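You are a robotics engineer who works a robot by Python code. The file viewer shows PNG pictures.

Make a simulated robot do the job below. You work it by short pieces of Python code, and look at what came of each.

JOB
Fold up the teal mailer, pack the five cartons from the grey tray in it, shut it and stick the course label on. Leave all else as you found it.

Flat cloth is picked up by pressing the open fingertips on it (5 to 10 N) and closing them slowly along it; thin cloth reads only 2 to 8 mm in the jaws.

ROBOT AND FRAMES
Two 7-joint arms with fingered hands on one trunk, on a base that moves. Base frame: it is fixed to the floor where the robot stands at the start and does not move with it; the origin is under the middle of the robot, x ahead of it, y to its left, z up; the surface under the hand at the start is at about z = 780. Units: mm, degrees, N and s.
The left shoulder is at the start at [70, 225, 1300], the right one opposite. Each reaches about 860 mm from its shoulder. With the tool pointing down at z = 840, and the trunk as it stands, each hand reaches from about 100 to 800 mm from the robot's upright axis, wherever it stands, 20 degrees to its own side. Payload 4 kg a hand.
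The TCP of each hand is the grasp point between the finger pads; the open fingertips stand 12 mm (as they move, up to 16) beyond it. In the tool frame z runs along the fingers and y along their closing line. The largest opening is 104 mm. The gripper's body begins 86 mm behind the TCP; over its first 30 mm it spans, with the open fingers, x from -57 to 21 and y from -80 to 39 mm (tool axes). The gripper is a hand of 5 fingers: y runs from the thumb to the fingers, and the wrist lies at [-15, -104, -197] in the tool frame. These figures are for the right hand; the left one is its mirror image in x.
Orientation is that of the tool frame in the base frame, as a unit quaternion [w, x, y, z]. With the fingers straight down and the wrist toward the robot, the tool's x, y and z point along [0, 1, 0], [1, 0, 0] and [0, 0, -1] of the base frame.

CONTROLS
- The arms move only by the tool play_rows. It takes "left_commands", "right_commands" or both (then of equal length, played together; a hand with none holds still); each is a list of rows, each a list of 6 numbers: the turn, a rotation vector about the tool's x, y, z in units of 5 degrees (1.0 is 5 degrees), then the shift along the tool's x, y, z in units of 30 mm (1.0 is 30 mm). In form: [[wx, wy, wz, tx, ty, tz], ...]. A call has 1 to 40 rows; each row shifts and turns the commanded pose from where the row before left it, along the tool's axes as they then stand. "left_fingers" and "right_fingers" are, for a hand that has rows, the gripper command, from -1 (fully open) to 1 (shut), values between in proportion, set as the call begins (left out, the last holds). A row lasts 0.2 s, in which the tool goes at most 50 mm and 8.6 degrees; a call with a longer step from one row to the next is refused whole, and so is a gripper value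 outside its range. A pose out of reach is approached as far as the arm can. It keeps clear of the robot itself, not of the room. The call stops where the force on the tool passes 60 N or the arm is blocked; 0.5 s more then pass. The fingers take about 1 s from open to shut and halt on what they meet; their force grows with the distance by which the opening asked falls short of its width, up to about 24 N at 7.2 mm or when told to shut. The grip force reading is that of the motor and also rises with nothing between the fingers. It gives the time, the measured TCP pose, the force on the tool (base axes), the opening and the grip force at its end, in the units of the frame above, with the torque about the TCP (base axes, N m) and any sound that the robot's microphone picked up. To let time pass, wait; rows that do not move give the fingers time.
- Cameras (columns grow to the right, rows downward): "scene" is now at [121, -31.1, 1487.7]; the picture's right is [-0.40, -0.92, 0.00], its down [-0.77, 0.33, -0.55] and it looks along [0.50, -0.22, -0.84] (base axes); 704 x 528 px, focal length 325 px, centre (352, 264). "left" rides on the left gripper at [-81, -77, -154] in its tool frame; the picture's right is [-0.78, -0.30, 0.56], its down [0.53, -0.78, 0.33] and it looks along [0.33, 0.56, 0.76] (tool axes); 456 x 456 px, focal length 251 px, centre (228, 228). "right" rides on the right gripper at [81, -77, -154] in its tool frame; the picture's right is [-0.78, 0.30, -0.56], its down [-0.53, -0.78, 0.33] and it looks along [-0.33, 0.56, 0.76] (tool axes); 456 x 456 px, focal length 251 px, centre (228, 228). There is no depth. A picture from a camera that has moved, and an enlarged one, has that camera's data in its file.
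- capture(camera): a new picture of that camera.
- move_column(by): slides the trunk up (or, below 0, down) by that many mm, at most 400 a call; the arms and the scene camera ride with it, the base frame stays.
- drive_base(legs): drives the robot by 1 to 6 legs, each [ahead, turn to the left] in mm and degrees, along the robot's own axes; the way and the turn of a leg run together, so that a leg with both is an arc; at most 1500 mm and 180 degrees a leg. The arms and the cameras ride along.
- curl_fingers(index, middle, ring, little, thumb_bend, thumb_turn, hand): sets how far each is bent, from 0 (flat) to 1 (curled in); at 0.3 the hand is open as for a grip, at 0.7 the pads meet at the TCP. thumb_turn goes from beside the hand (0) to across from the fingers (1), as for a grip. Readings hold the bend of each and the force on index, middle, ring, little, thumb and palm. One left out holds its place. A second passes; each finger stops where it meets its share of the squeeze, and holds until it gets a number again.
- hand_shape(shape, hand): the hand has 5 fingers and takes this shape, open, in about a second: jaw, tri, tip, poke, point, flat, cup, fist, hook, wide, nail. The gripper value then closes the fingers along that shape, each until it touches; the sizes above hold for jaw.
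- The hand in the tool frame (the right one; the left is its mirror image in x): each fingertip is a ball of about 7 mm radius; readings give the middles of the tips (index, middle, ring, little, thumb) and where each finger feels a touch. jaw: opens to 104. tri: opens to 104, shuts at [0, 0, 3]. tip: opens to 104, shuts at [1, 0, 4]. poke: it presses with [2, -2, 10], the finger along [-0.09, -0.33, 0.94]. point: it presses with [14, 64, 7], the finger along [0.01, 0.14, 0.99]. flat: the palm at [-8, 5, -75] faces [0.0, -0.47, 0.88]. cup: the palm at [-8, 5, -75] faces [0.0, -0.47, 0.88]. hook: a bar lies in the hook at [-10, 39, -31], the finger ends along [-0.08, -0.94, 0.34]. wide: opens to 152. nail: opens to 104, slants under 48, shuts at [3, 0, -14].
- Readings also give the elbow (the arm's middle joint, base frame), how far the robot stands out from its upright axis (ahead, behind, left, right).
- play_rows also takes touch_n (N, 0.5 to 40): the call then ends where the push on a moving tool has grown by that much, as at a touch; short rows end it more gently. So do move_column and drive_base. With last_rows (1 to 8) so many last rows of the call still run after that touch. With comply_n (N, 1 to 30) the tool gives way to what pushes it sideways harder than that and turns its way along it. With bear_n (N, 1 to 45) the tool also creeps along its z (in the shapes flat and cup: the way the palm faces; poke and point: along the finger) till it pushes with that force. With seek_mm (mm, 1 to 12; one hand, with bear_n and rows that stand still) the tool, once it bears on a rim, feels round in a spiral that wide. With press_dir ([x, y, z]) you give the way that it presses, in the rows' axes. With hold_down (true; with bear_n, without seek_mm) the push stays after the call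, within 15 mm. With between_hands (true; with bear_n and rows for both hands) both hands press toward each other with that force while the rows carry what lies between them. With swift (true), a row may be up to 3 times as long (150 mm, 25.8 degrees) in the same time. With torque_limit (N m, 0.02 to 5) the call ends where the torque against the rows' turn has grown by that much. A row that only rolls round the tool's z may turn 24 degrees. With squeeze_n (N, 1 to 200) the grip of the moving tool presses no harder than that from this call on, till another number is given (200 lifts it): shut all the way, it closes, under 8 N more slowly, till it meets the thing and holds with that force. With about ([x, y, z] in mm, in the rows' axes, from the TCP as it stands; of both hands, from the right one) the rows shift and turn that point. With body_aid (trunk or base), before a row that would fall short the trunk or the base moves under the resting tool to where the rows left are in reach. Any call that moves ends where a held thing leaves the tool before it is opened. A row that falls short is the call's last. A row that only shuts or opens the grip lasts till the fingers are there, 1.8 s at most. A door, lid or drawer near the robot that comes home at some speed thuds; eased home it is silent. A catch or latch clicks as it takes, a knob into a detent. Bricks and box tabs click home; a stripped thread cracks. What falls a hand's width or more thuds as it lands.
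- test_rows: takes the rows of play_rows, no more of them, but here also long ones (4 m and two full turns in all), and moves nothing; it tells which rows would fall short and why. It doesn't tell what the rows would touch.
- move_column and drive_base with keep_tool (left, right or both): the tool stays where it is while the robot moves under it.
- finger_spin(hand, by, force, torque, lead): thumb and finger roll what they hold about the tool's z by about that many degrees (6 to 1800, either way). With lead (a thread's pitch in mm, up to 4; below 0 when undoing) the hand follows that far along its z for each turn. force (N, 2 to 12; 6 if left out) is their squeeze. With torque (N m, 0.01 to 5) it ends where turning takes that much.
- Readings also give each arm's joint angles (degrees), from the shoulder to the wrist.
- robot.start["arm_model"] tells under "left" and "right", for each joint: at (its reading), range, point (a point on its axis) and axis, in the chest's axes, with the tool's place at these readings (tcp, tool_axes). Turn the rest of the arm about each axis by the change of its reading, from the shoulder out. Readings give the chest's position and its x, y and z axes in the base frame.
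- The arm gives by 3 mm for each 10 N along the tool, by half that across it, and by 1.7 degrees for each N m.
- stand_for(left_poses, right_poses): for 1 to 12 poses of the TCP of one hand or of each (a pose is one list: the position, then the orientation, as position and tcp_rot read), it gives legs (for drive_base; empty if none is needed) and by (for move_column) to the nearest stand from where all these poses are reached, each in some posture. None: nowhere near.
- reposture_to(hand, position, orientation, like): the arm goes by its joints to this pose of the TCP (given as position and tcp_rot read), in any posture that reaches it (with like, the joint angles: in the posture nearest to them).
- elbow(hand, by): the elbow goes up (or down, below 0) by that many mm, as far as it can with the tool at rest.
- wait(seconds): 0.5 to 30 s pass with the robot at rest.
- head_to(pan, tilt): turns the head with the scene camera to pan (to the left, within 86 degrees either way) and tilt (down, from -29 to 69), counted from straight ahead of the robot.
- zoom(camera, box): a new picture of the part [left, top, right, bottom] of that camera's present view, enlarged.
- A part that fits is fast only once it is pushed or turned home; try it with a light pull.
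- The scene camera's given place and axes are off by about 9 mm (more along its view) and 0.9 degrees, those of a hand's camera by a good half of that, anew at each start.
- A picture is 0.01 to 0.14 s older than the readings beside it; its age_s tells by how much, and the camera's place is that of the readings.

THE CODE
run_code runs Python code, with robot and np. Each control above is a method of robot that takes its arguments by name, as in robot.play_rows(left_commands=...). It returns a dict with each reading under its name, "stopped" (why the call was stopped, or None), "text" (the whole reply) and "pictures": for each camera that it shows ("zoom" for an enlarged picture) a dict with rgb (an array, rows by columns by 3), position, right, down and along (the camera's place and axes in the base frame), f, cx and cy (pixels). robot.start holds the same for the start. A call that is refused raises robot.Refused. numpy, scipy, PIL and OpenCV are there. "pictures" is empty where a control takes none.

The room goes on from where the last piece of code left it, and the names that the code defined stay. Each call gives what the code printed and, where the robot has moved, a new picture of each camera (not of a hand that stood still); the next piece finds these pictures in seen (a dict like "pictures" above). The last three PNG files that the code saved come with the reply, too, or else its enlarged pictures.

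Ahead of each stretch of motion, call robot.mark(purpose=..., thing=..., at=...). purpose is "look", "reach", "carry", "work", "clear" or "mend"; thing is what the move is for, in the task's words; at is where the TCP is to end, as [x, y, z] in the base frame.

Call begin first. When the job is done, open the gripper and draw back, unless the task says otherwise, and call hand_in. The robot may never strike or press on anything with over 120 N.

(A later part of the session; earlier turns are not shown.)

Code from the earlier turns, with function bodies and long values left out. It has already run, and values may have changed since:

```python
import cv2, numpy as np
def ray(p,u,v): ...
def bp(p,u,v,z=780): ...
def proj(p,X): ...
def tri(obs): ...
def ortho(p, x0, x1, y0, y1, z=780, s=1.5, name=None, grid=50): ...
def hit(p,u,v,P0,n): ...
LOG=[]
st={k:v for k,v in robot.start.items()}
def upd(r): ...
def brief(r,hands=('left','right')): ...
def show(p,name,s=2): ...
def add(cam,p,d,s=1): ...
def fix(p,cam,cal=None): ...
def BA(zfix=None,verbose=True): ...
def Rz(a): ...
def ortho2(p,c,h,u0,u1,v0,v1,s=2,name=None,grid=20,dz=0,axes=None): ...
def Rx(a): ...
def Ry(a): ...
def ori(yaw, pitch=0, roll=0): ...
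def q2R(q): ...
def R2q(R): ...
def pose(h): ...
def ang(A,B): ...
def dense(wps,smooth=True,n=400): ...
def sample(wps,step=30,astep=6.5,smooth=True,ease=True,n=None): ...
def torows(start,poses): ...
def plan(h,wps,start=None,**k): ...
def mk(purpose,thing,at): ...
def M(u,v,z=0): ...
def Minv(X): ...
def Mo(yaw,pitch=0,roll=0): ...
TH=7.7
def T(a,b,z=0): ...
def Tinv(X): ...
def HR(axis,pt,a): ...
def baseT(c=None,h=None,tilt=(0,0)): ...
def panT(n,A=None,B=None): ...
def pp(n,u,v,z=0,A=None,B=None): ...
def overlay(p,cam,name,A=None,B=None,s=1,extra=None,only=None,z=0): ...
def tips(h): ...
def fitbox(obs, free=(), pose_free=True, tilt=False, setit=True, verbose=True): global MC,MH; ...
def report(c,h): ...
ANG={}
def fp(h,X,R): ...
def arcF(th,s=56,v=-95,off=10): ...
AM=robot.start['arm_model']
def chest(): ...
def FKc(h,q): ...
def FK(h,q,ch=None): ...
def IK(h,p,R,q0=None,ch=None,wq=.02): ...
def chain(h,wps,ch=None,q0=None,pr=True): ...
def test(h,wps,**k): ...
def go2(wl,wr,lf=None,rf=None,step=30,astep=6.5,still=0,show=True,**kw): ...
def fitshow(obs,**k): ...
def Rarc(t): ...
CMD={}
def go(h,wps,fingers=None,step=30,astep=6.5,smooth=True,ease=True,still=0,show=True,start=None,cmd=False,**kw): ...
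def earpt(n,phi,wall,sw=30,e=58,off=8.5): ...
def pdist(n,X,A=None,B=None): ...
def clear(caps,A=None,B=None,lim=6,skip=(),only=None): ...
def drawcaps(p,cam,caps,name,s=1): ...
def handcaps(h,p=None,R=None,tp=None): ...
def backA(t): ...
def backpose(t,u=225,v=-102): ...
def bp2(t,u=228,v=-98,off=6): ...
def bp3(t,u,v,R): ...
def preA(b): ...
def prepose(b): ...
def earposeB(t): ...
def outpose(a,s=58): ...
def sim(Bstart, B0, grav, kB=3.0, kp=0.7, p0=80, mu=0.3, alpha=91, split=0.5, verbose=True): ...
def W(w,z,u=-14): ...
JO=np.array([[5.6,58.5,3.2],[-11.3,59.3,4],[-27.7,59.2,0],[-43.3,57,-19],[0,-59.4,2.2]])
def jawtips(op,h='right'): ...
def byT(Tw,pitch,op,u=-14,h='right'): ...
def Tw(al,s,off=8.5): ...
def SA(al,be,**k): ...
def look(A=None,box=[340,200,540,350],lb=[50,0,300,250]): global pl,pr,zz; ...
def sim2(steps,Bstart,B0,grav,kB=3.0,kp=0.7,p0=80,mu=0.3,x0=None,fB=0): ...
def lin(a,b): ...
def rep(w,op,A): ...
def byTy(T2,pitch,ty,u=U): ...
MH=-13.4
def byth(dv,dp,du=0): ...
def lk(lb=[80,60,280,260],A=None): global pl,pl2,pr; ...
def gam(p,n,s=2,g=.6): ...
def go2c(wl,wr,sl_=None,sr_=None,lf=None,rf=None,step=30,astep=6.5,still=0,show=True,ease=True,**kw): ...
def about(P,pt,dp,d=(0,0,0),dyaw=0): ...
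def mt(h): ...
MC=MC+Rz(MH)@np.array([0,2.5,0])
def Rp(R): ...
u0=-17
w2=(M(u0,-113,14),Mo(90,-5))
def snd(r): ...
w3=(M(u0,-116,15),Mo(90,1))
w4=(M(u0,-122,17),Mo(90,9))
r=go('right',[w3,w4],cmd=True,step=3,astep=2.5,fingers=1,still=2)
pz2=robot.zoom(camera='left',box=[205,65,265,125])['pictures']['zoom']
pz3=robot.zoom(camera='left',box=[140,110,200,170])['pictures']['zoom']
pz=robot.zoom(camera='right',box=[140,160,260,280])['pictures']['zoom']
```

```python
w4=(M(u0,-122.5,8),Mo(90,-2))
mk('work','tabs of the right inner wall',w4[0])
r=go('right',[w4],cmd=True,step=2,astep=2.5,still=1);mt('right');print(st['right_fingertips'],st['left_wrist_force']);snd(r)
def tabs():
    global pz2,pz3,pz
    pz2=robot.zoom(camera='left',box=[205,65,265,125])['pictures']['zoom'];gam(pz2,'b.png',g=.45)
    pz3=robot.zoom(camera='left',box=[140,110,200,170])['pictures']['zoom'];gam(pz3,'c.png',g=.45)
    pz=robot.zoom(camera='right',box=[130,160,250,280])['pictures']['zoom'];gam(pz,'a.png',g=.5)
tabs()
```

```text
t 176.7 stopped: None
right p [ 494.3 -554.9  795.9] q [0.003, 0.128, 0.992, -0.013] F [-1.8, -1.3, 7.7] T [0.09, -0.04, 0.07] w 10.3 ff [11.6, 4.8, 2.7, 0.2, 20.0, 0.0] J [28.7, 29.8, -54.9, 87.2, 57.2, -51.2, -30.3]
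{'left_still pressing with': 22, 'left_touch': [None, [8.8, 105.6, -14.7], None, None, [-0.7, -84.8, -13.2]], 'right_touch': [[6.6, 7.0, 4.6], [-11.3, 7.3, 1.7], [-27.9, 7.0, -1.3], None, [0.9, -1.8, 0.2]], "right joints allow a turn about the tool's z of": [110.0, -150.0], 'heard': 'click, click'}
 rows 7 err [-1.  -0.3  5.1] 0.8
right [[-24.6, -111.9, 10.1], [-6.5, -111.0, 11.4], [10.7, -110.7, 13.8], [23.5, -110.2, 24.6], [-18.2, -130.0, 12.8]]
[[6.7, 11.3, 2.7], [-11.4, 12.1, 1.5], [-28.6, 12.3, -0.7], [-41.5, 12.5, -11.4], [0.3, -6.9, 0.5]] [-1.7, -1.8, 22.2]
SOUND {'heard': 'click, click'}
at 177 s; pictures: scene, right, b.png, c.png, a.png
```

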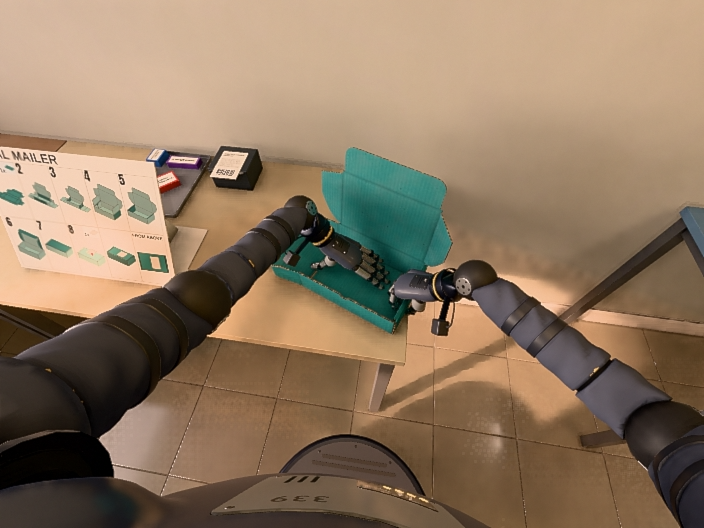

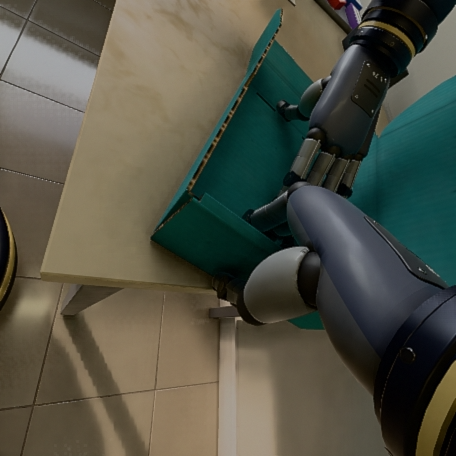

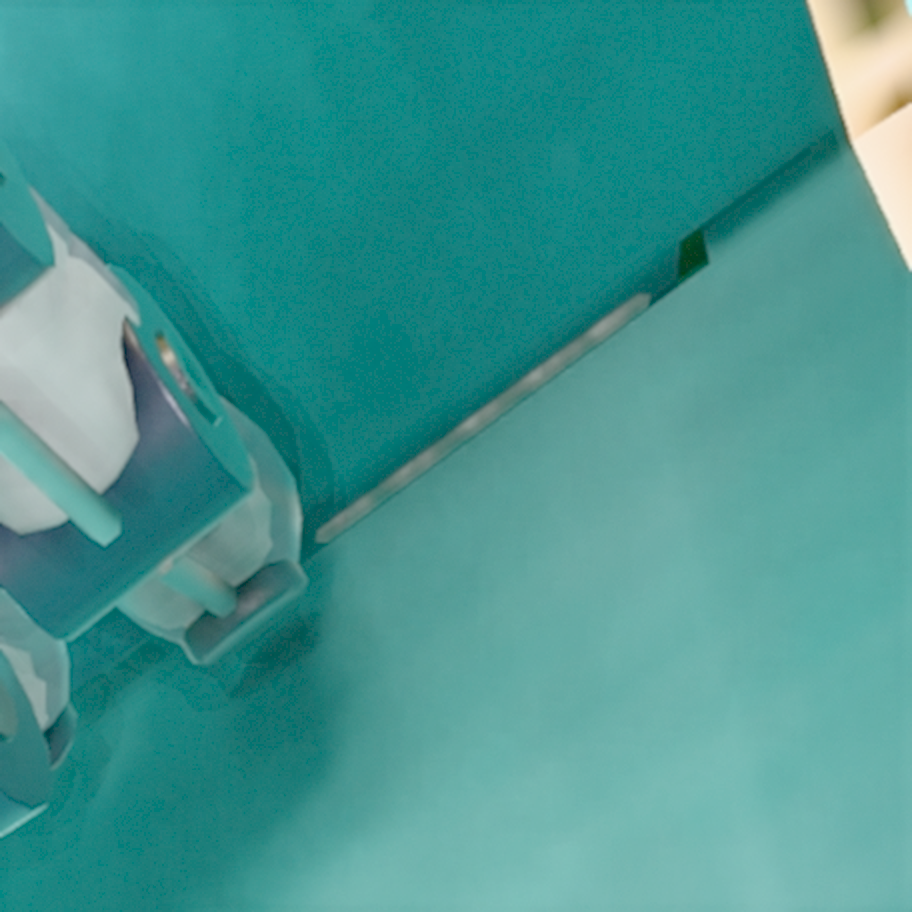

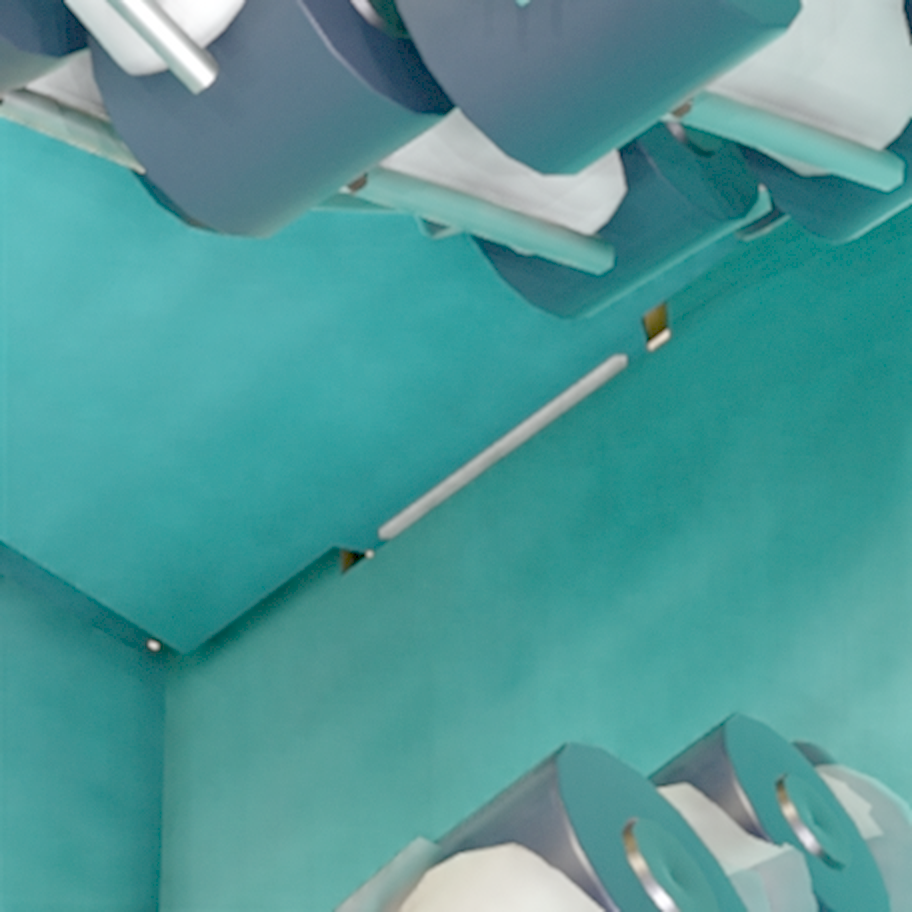

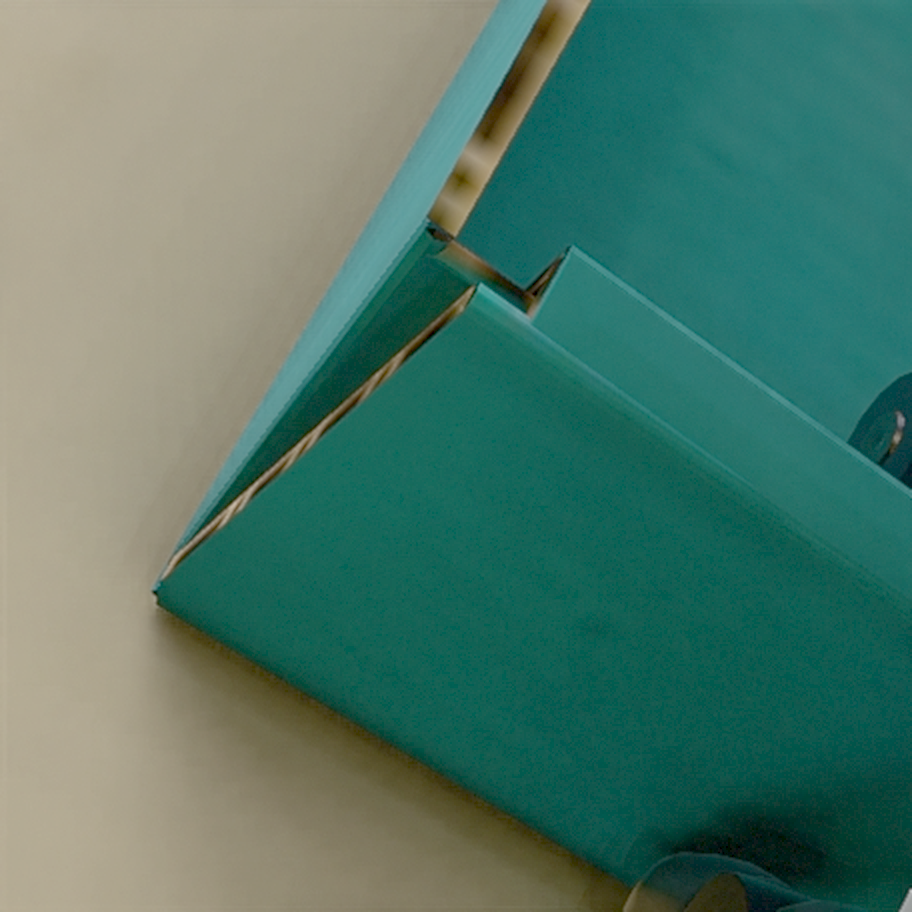

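```python
ANG.update(oR=90,sR=90,iR=90,eFR=90,eBR=90,F=86,B=86)
for h in('left','right'): print(h,[(j['range']) for j in robot.start['arm_model'][h]['joints']] if 'joints' in robot.start['arm_model'][h] else robot.start['arm_model'][h].keys())
print(Tinv(np.array([10.2,-548,780])),Tinv(MC))
```

```text
left dict_keys(['at', 'range', 'point', 'axis', 'slides', 'tcp', 'tool_axes'])
right dict_keys(['at', 'range', 'point', 'axis', 'slides', 'tcp', 'tool_axes'])
[-360.8   79.7    0. ] [181.6 114.9   2.8]
at 177 s; pictures: none, as the robot has not moved
```

```python
print(AM['left']['range'],AM['right']['range'])
def chs(x,y,hd,z=1299): return (np.array([x,y,z],float),Rz(hd))
def frame(a0,b0,th):
    c=T(a0,b0,2.8);h=TH+th
    return (lambda u,v,z=0: c+Rz(h)@np.array([u,v,z],float)),(lambda yaw,p=0,r=0: ori(h+yaw,p,r))
def ftip(op):  # middle finger / index tip y,z for jaw-wide opening
    return np.interp(op,[0,38,104,152],[7,26,59,85]),np.interp(op,[0,38,104,152],[4,5,3,-13])
def margin(h,q):
    rg=np.array(AM[h]['range']);return np.minimum(q-rg[:,0],rg[:,1]-q).min()
def keys(a0,b0,th,dy=0):
    m,o=frame(a0,b0,th)
    def L(w,z,pitch,op,u=-15,yaw=-90):
        R=o(yaw,pitch);y,zz_=ftip(op);return (m(u,125.5-w,z)-R@np.array([0,y,zz_]),R)
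    def E(u,v):
        R=o(0,-20);return (m(u,v,45)-R@np.array([-6,59,3]),R)
    Lk=[E(95,178),E(50,77),E(-95,178),E(-50,77),L(-170,-25,15,152,yaw=-90+dy),L(-120,-20,15,152,yaw=-90+dy),L(-85,75,25,152,yaw=-90+dy/2),L(5,112,45,45),L(42,80,17,38),L(32,10,-5,30),L(15,14,9,10)]
    Rk=[(m(-17,-122.5,12),o(90,p)) for p in (0,)]
    return Lk,Rk
def ev(a0,b0,th,ch,dy=0,pr=False):
    Lk,Rk=keys(a0,b0,th,dy)
    l=chain('left',Lk,ch,pr=pr);r_=chain('right',Rk,ch,pr=pr)
    print((a0,b0,th),'L err',[round(e) for q,e,_ in l],'marg',[round(margin('left',q)) for q,e,_ in l],'R',[(round(e),round(margin('right',q))) for q,e,_ in r_])
for th_ in (15,25,35): ev(100,160,th_,None)
ev(100,160,25,None,pr=True)
```

```text
[[-66.0, 170.0], [-23.0, 147.0], [-147.0, 147.0], [2.0, 144.0], [-164.0, 164.0], [-115.0, 115.0], [-172.0, 172.0]] [[-66.0, 170.0], [-23.0, 147.0], [-147.0, 147.0], [2.0, 144.0], [-164.0, 164.0], [-115.0, 115.0], [-172.0, 172.0]]
(100, 160, 15) L err [0, 0, 0, 0, 0, 0, 0, 0, 0, 0, 0] marg [19, 10, 9, 6, 13, 13, 1, 1, 9, 18, 17] R [(0, 43)]
(100, 160, 25) L err [0, 0, 0, 0, 0, 0, 0, 0, 0, 0, 0] marg [12, 2, 4, 1, 14, 16, 6, 6, 11, 12, 13] R [(0, 36)]
(100, 160, 35) L err [0, 0, 0, 0, 0, 0, 0, 0, 0, 0, 0] marg [3, 1, 5, 1, 21, 23, 15, 9, 6, 7, 8] R [(0, 28)]
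q [  4. -11.  16. 111. -14. -95.   4.] e 0.0 elb [  95. -369.  976.] wr [ 357. -234. 1072.]
q [  1. -21.   2. 110. -26. -92.  14.] e 0.0 elb [  86. -429.  990.] wr [ 374. -343. 1072.]
q [-33. -19.  -1. 137. -20. -86.  11.] e 0.0 elb [ -91. -443. 1025.] wr [ 197. -337. 1072.]
q [-18. -22. -10. 123. -31. -90.  20.] e 0.0 elb [  -8. -452. 1001.] wr [ 289. -397. 1072.]
q [  -4.   15.   47.   67.   59. -101. -118.] e 0.0 elb [  23. -219.  983.] wr [172.  36. 887.]
q [  -4.    9.   44.   74.   57.  -99. -113.] e 0.0 elb [  28. -252.  974.] wr [199.  -6. 892.]
q [  -4.    5.   47.   88.   66. -109. -102.] e 0.0 elb [  32. -274.  971.] wr [208. -20. 945.]
q [   1.   -9.   44.   94.   74. -109.  -94.] e 0.0 elb [  72. -349.  970.] wr [ 263. -105.  943.]
q [  -0.  -12.   28.  108.   45. -102.  -84.] e 0.0 elb [  71. -372.  973.] wr [ 312. -182. 1018.]
q [ -1. -11.  16. 103.  22. -95. -79.] e 0.0 elb [  68. -370.  973.] wr [ 347. -237. 1005.]
q [ -2. -10.  25. 101.  38. -95. -88.] e 0.0 elb [  59. -364.  971.] wr [ 317. -190.  978.]
q [ 42.  13. -54.  57.  79. -76. -89.] e 0.0 elb [ 342. -789. 1064.] wr [ 577. -599.  992.]
(100, 160, 25) L err [0, 0, 0, 0, 0, 0, 0, 0, 0, 0, 0] marg [12, 2, 4, 1, 14, 16, 6, 6, 11, 12, 13] R [(0, 36)]
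at 177 s; pictures: none, as the robot has not moved
```

```python
def ss(t): t=np.clip(t,0,1);return t*t*(3-2*t)
def rel(P): return (Minv(P[0]),Rz(-MH)@P[1])
def Eo(u,v,z=42,pitch=-20,yaw=0):
    R=ori(yaw,pitch);return (np.array([u,v,z],float)-R@np.array([-6,59,3]),R)   # box frame, left index tip
def inbox(P,c=None,h=None):
    c=MC if c is None else c;h=MH if h is None else h
    return (c+Rz(h)@P[0],Rz(h)@P[1])
def pathf(wps):
    Pp,Rr=dense(wps);
    return lambda t:(Pp[int(round(np.clip(t,0,1)*(len(Pp)-1)))],Rr[int(round(np.clip(t,0,1)*(len(Pp)-1)))].as_matrix())
def playposes(L=None,Rr=None,sl_=None,sr_=None,still=0,**kw):
    a={}
    if L: a['left_commands']=torows(sl_ or CMD['left'],L)+[[0.]*6]*still
    if Rr: a['right_commands']=torows(sr_ or CMD['right'],Rr)+[[0.]*6]*still
    r=upd(robot.play_rows(**a,**kw));LOG.append(r)
    for h,w in(('left',L),('right',Rr)):
        if w:
            CMD[h]=w[-1] if not r['stopped'] else pose(h)
            print(h,'p',r[h+'_position'],'F',r[h+'_wrist_force'],'T',r[h+'_torque'],'w',r[h+'_gripper_width'],'ff',r[h+'_finger forces'],'J',np.round(r[h+'_joint angles']),'err',np.array(r[h+'_position'])-w[-1][0],round(ang(q2R(r[h+'_tcp_rot']),w[-1][1]),1))
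    print('t',r['time'],'stopped',r['stopped'],'heard',r.get('heard'))
    return r
def testposes(L=None,Rr=None,sl_=None,sr_=None):
    a={}
    if L: a['left_commands']=torows(sl_ or pose('left'),L)
    if Rr: a['right_commands']=torows(sr_ or pose('right'),Rr)
    for k,v in a.items(): v=np.array(v);print(k,len(v),'max step',np.linalg.norm(v[:,3:],axis=1).max().round(2)*30,'deg',np.linalg.norm(v[:,:3],axis=1).max().round(2)*5)
    print(robot.test_rows(**a)['text'].split('\ntime')[0][:700])
c1,h1=T(95,220,2.8),TH+30
g0=rel(CMD['right']);gm=rel(pose('right'));print(g0[0],gm[0])
G0=M(*gm[0]);G1=c1+Rz(h1)@gm[0]
def boxat(t):
    h=MH+(h1-MH)*t;G=G0+(G1-G0)*t;return G-Rz(h)@gm[0],h
l0=rel(pose('left'));print(l0[0])
lw=[l0,(l0[0]+np.array([-8,12,70]),ori(-66,-4)),(np.array([5,115,105]),ori(-35,-12)),Eo(103,187,100)]
lf_=pathf(lw);N=22
L=[];Rr=[]
for i in range(1,N+1):
    c,h=boxat(ss((i-4)/(N-4)))
    t=i/N;L.append(inbox(lf_(.75*t+.25*ss(t) if 0 else t*(1.25-.25*t)-0*t),c,h))
    Rr.append(inbox((np.array([g0[0][0],g0[0][1],g0[0][2]+7*ss(i/5)-9*ss((i-N+3)/3)]),g0[1]),c,h))
testposes(L,Rr)
JOl=JO*[-1,1,1]
for t in np.linspace(0,1,11):
    P=inbox(lf_(t));print(round(t,1),clear(handcaps('left',*P,tp=st['left_fingertips'] if t<.15 else JOl),lim=12))
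_=chain('left',L[3::3]);_=chain('right',Rr[3::6])
```

```text
[ -17.  -122.5    8. ] [ -17.9 -123.1   13.1]
[ -0.3  49.1 -13.4]
left_commands 22 max step 24.9 deg 8.100000000000001
right_commands 22 max step 8.4 deg 4.35
every row is in reach
left fingertips at the last pose, as now bent (base frame): [[448.0, -108.0, 880.0], [441.0, -86.0, 872.0], [423.0, -72.0, 879.0], [397.0, -64.0, 899.0], [306.0, -203.0, 939.0]]
right fingertips at the last pose, as now bent (base frame): [[491.0, -452.0, 779.0], [505.0, -441.0, 780.0], [518.0, -430.0, 783.0], [528.0, -421.0, 793.0], [507.0, -463.0, 782.0]]
0.0 {'f0d-base': 2, 'f1m-base': 10, 'f1d-base': -2, 'f2d-base': 5, 'thumb-base': -2, 'f3d-B': 6, 'thumb-oL': -4}
0.1 {'f3d-B': 8, 'f3d-lid': 9}
0.2 {}
0.3 {}
0.4 {}
0.5 {'f3d-lid': 9}
0.6 {'f2m-lid': 8, 'f2d-lid': 9, 'f3d-lid': 7, 'f2m-dL': 9, 'f2d-dL': 10, 'f3d-dL': 6}
0.7 {'f1p-lid': 5, 'f1m-lid': 4, 'f1d-lid': 5, 'f1p-dL': 5, 'f1m-dL': 4, 'f1d-dL': 5, 'f2p-dL': 7, 'f2m-dL': 3, 'f2d-dL': 4, 'f3d-dL': 3}
0.8 {'f0p-dL': 10, 'f0m-dL': 7, 'f0d-dL': 8, 'f1p-dL': -4, 'f1m-dL': -4, 'f1d-dL': -3, 'f2p-dL': 1, 'f2m-dL': -3, 'f2d-dL': -2, 'f3m-dL': 9, 'f3d-dL': 5}
0.9 {'f0p-dL': -1, 'f0m-dL': -4, 'f0d-dL': -3, 'f1p-dL': -9, 'f1m-dL': -7, 'f1d-dL': 0, 'f2p-dL': 6, 'f2m-dL': 7}
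1.0 {'f0p-dL': 1, 'f0m-dL': 3, 'f0d-dL': 11}
q [ 38.  14. -35.  65.  61. -78. -66.] e 0.0 elb [ 247. -216. 1056.] wr [ 549. -287. 1050.]
q [ 35.  18. -32.  75.  53. -78. -46.] e 0.0 elb [ 226. -196. 1049.] wr [ 526. -272. 1079.]
q [ 28.  23. -26.  88.  43. -81. -24.] e 0.0 elb [ 187. -174. 1036.] wr [ 482. -246. 1097.]
q [ 18.  26. -18. 101.  33. -86.  -3.] e 0.0 elb [ 137. -161. 1021.] wr [ 428. -222. 1109.]
q [  9.  27.  -9. 111.  25. -93.  15.] e 0.0 elb [  90. -162. 1010.] wr [ 378. -204. 1118.]
q [   2.   26.   -1.  118.   20. -100.   28.] e 0.0 elb [  56. -170. 1002.] wr [ 341. -191. 1124.]
q [   0.   25.    4.  118.   17. -104.   35.] e 0.0 elb [  47. -175.  999.] wr [ 330. -172. 1127.]
q [ 29.  30. -55.  87.  57. -52. -30.] e 0.0 elb [ 285. -886. 1047.] wr [ 485. -653.  998.]
q [ 34.  25. -57.  79.  66. -57. -47.] e 0.0 elb [ 308. -856. 1050.] wr [ 511. -627.  999.]
q [ 42.  12. -59.  61.  76. -69. -75.] e 0.0 elb [ 343. -780. 1064.] wr [ 556. -564.  999.]
q [ 47.   3. -60.  45.  79. -74. -93.] e 0.0 elb [ 356. -723. 1081.] wr [ 576. -523.  990.]
at 177 s; pictures: scene
```

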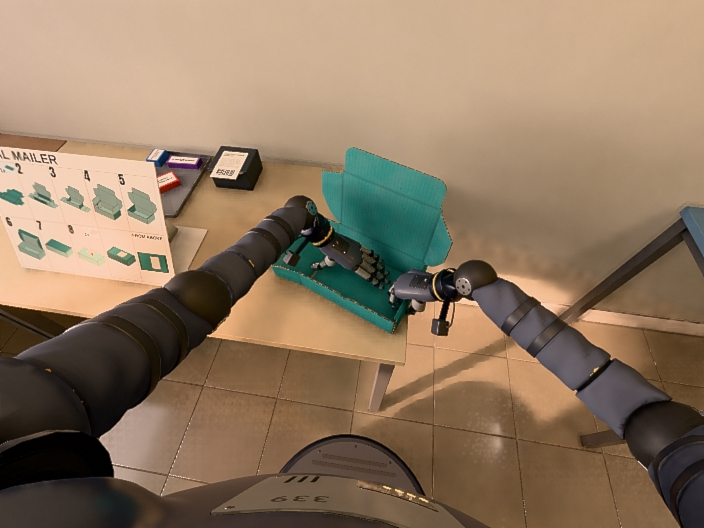

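```python
lw=[l0,(l0[0]+np.array([-10,12,70]),ori(-66,-4)),(np.array([-15,115,105]),ori(-35,-12)),Eo(66,196,100)]
lf_=pathf(lw);L=[]
for i in range(1,N+1):
    c,h=boxat(ss((i-4)/(N-4)));t=i/N;L.append(inbox(lf_(t*(1.45-.45*t)),c,h))
for t in np.linspace(.3,1,8):
    P=inbox(lf_(t));print(round(t,1),clear(handcaps('left',*P,tp=JOl),lim=12),end=';')
rows=np.array(torows(pose('left'),L));print(np.linalg.norm(rows[:,:3],axis=1).max()*5)
if np.linalg.norm(rows[:,:3],axis=1).max()*5<8.55:
    mk('carry','teal mailer',Rr[-1][0])
    r=playposes(L,Rr,sl_=pose('left'),left_fingers=-1)
    print(st['left_shape'],st['left_fingertips'])
    if not r['stopped']: MC,MH=c1,h1;CMD['left']=pose('left')
    zz=robot.zoom(camera='scene',box=[100,130,400,355])['pictures']['zoom'];overlay(zz,'scene','a.png',s=2)
```

```text
0.3 {};0.4 {};0.5 {};0.6 {};0.7 {};0.8 {};0.9 {};1.0 {};7.975688271330964
left p [328.2, -171.8, 893.5] F [0.4, 0.1, -0.2] T [0.03, 0.0, -0.02] w 151.9 ff [0.0, 0.0, 0.0, 0.1, 0.0, 0.0] J [ -8.  34.   0. 123.  25. -98.  45.] err [ -0.5   9.2 -12.3] 1.5
right p [505.3, -457.4, 795.1] F [-0.9, -6.1, 17.4] T [0.02, 0.04, 0.03] w 6.8 ff [16.2, 3.8, 3.3, 0.0, 25.5, 0.0] J [ 48.   4. -62.  47.  80. -74. -91.] err [ 0.8 -2.2  6.3] 0.3
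t 182.2 stopped None heard None
wide [[-5.7, 83.3, -15.2], [10.7, 83.0, -13.2], [26.6, 83.0, -16.9], [44.6, 75.2, -35.8], [-1.1, -84.8, -15.4]]
at 182 s; pictures: scene, right, left, a.png
```

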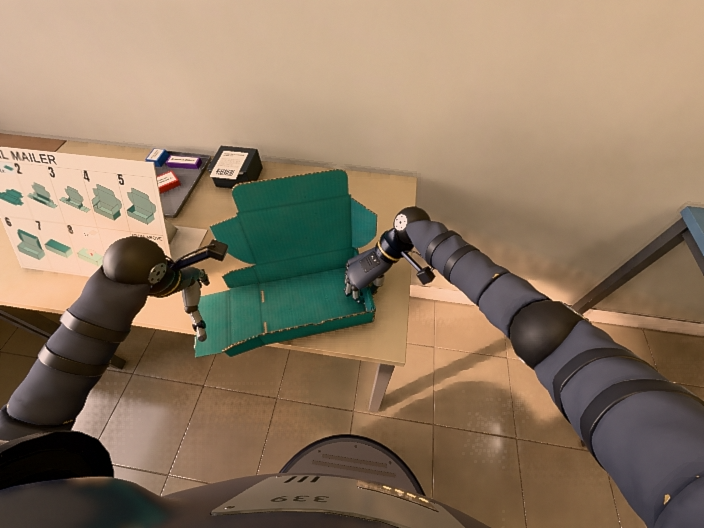

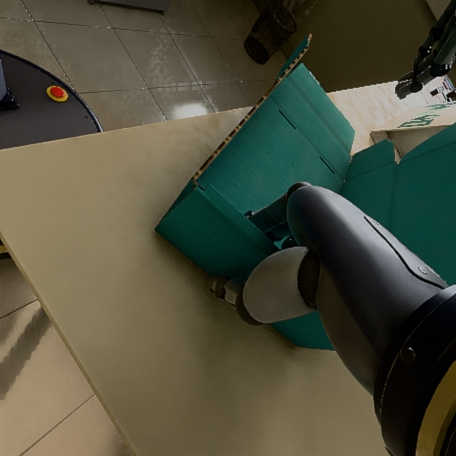

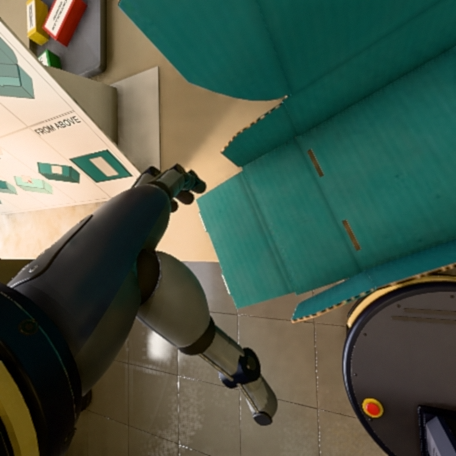

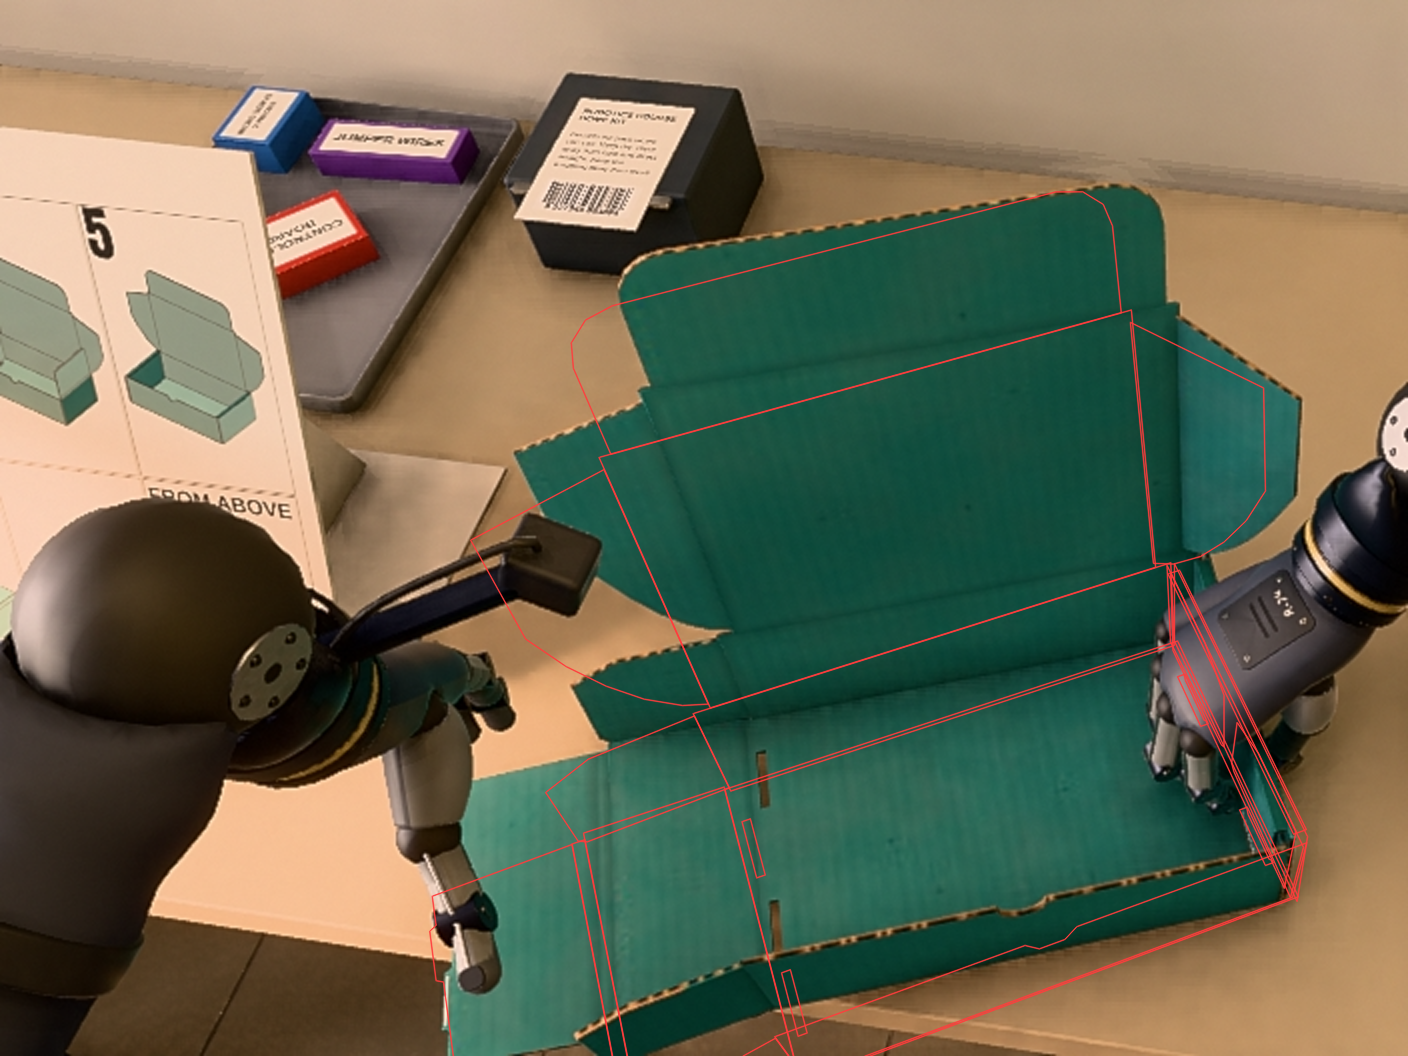

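```python
pl=robot.capture(camera='left')['pictures']['left']
obs=[(zz,'scene',{'LBslot_far':(761,752),'LBslot_near':(766,806),'LFslot_far':(774,901),'lidL':(638,390),'lidR':(1180,303),'Lflap1':(513,452),'Rflap1':(1301,398),'LBear1':(571,686),'LFear1':(575,1035),'notchL':(996,908),'lid0L':(733,632),('sR',-79,-200):(1282,846)},2),
 (pl,'left',{'LBslot_far':(311,151),'LBslot_near':(322,176),'LFslot_far':(345,221),'LFslot_near':(358,250),'Linner_far':(197,200),'Linner_near':(238,308),'LBear1':(222,153),'LFear1':(292,321)},1)]
fitshow(obs,free=['F','B','lid','dL','dR','eFL','eBL'])
print(Tinv(MC),MH-TH);mt('right');mt('left');print(st['right_fingertips'])
overlay(zz,'scene','a.png',s=2);overlay(pl,'left','b.png',s=2)
pz=robot.zoom(camera='scene',box=[330,250,400,330])['pictures']['zoom'];gam(pz,'c.png',g=.5)
```

```text
c [ 461.8 -340.5] h 28.89 z/tilt [782.8  -0.   -0. ] {'F': np.float64(85.6), 'B': np.float64(82.9), 'lid': np.float64(1.5), 'dL': np.float64(-6.3), 'dR': np.float64(41.6), 'eFL': np.float64(-8.2), 'eBL': np.float64(0.3)}
{'lidL': (1.6, -0.2), "('sR', -79, -200)": (0.8, -4.8), 'LBslot_far': (-1.6, -1.0), 'LFslot_near': (1.5, 0.8), 'Linner_far': (-1.6, -0.2), 'Linner_near': (-1.3, 1.7)}
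moved [18.7  7.4  0. ] -8.81
[114.5 224.8   2.8] 21.19257010789676
right [[-26.6, -114.9, 8.2], [-10.1, -114.6, 10.8], [7.6, -113.4, 11.4], [22.4, -110.1, 23.8], [-18.7, -132.3, 10.9]]
left [[47.6, 218.8, 94.5], [44.2, 234.9, 92.6], [43.2, 250.8, 96.0], [40.1, 268.7, 116.3], [-107.8, 200.6, 156.0]]
[[6.9, 9.8, 3.7], [-9.5, 7.5, 1.3], [-27.2, 5.9, 0.9], [-42.4, 6.5, -11.5], [1.7, -8.7, 1.7]]
at 182 s; pictures: a.png, b.png, c.png
```

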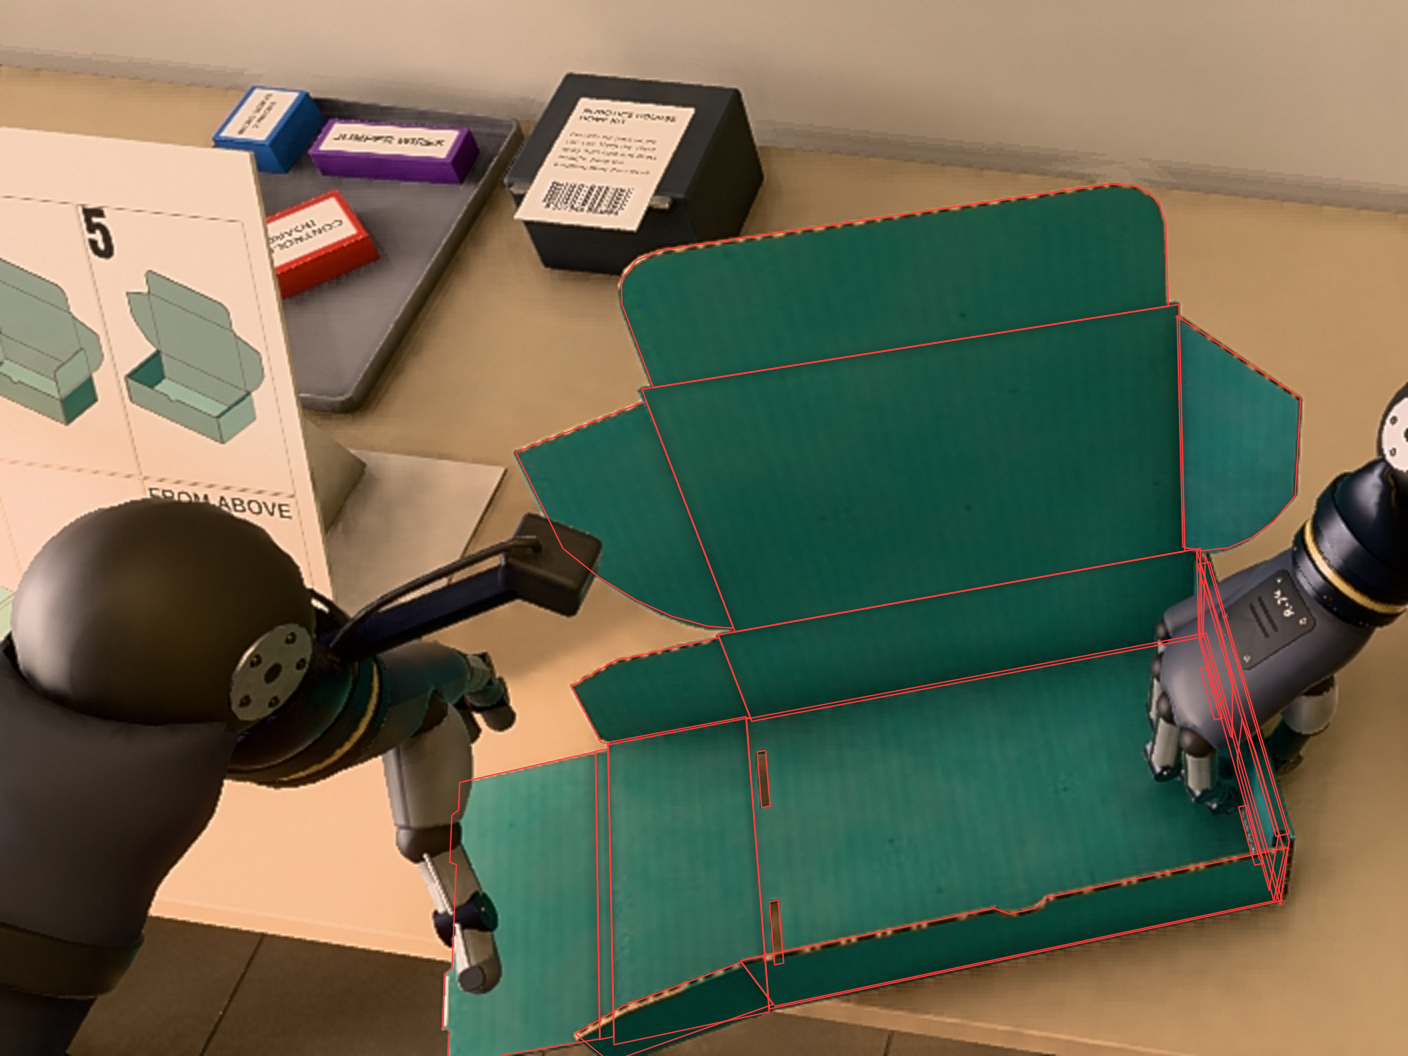

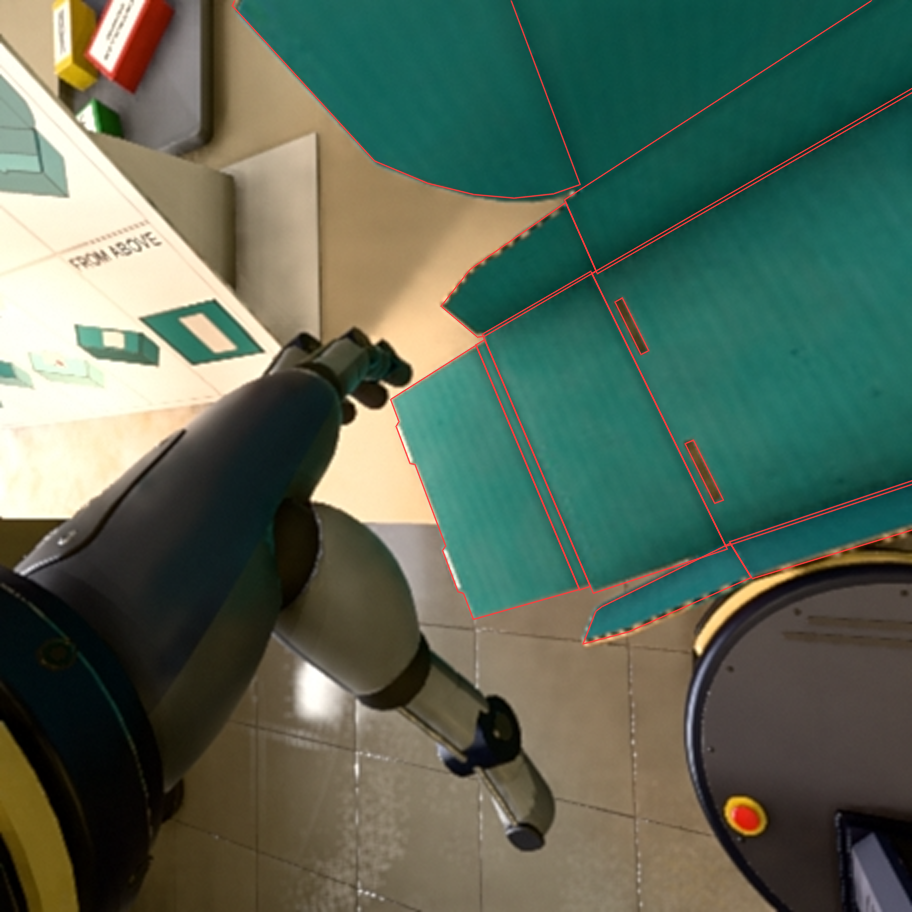

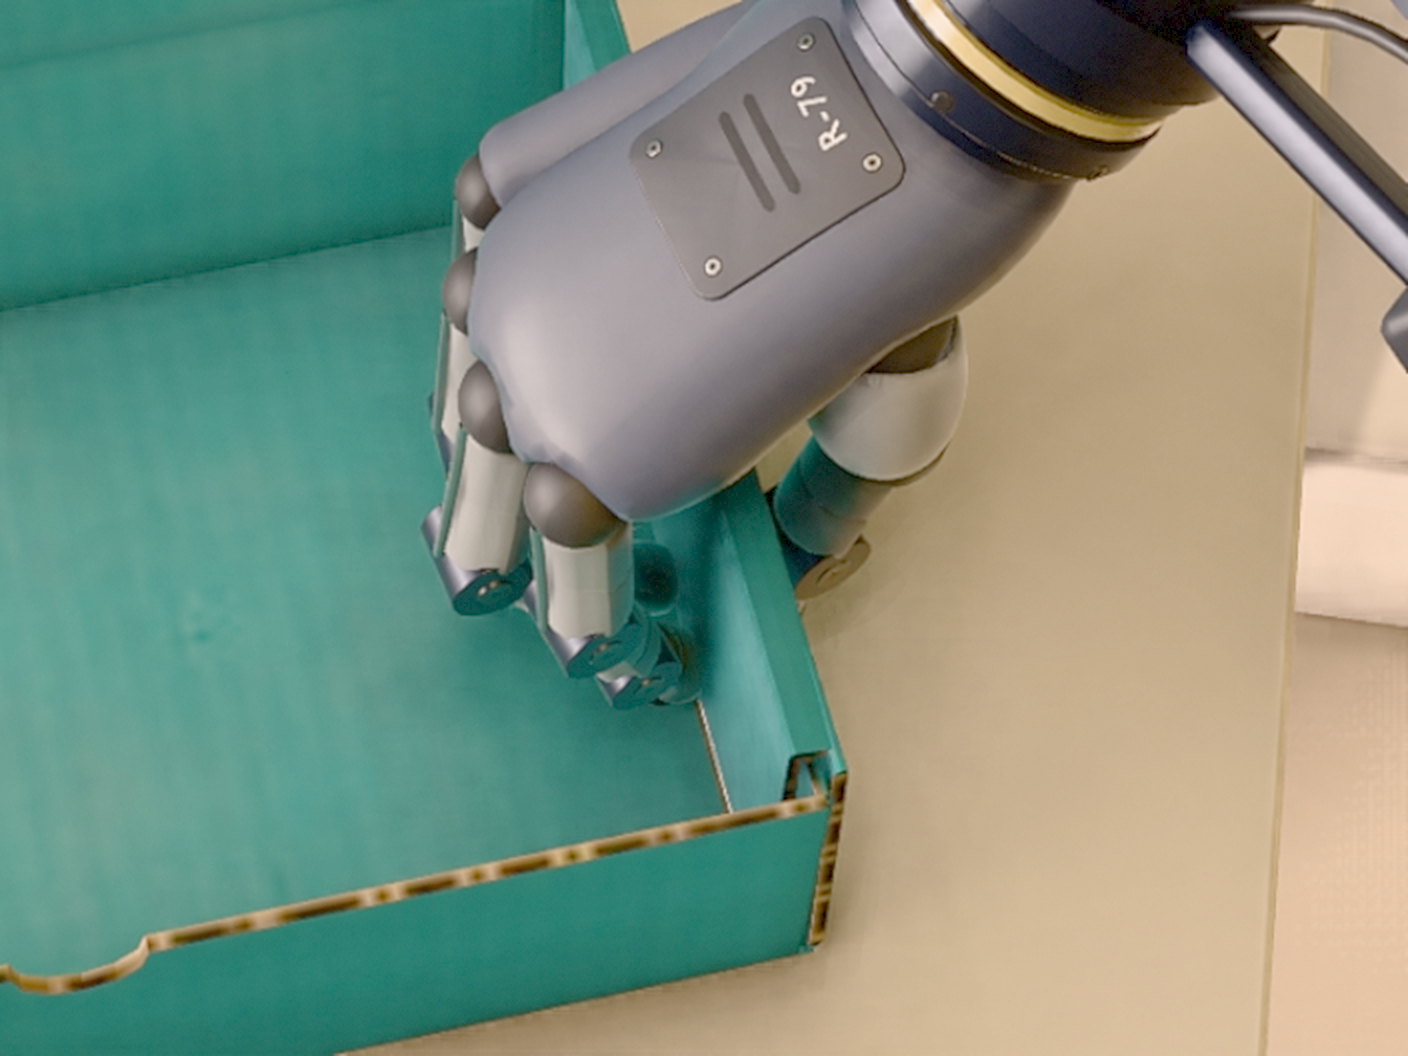

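```python
wr=[(M(-16,-120,20),Mo(96,-2)),(M(-12,-106,21),Mo(91,-5))]
wl=[inbox(Eo(80,205,100)),inbox(Eo(106,190,88))]
print(clear(handcaps('right',M(-12,-106,14),Mo(91,-5),tp=JO),lim=8),clear(handcaps('left',*wl[-1],tp=JOl),lim=8))
mk('reach','teal mailer: floor and back left ear',wr[-1][0])
r=go2c(wl,wr,lf=1-104/76,rf=-1,step=14,astep=4,show=False);print(r['stopped'],st['left_fingertips']);mt('right')
if not r['stopped']:
    mk('work','teal mailer, held down',M(-12,-106,14))
    r=upd(robot.play_rows(right_commands=[[0.]*6]*6,bear_n=27,hold_down=True));brief(r,('right',));mt('right');mt('left')
zz=robot.zoom(camera='scene',box=[150,160,430,370])['pictures']['zoom'];overlay(zz,'scene','a.png',s=2)
pl=robot.capture(camera='left')['pictures']['left'];overlay(pl,'left','b.png',s=2)
```

```text
{'f0d-base': -1, 'f1d-base': -2, 'f2d-base': 2, 'thenar-oR': 1, 'thumb-oR': 7, 'thenar-sR': 1, 'thumb-sR': 7, 'thenar-iR': 7} {'f0p-dL': 4}
None [[-5.8, 57.6, 2.9], [10.8, 58.4, 4.4], [26.2, 58.8, -0.6], [43.0, 58.0, -18.9], [0.2, -58.5, 0.4]]
right [[-21.2, -48.0, 12.8], [-3.9, -47.9, 11.8], [13.6, -46.9, 15.9], [28.5, -47.2, 34.4], [-12.5, -165.4, 24.3]]
t 186.8 stopped: None
right p [ 502.6 -438.8  797. ] q [0.012, -0.259, 0.966, -0.015] F [-1.0, -5.9, 27.9] T [1.41, 0.64, 0.19] w 96.8 ff [0.1, 26.9, 0.0, 0.0, 0.1, 0.0] J [45.8, 4.5, -61.7, 51.2, 77.5, -68.9, -81.8]
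{'left_mean force': [-0.24, 0.07, 0.05], 'right_mean force': [0.19, -3.27, 17.16], 'right_still pressing with': 27, 'right_touch': [None, [-7.3, 60.1, 11.4], None, None, None], "right joints allow a turn about the tool's z of": [120.0, -30.0]}
right [[-19.1, -46.8, 9.3], [-2.7, -48.2, 8.3], [15.6, -45.7, 13.0], [30.2, -47.0, 31.8], [-10.3, -164.6, 14.7]]
left [[101.0, 189.1, 88.8], [101.2, 205.7, 87.2], [103.1, 221.1, 91.8], [108.3, 237.9, 109.4], [-7.7, 194.2, 129.6]]
at 188 s; pictures: scene, right, left, a.png, b.png
```

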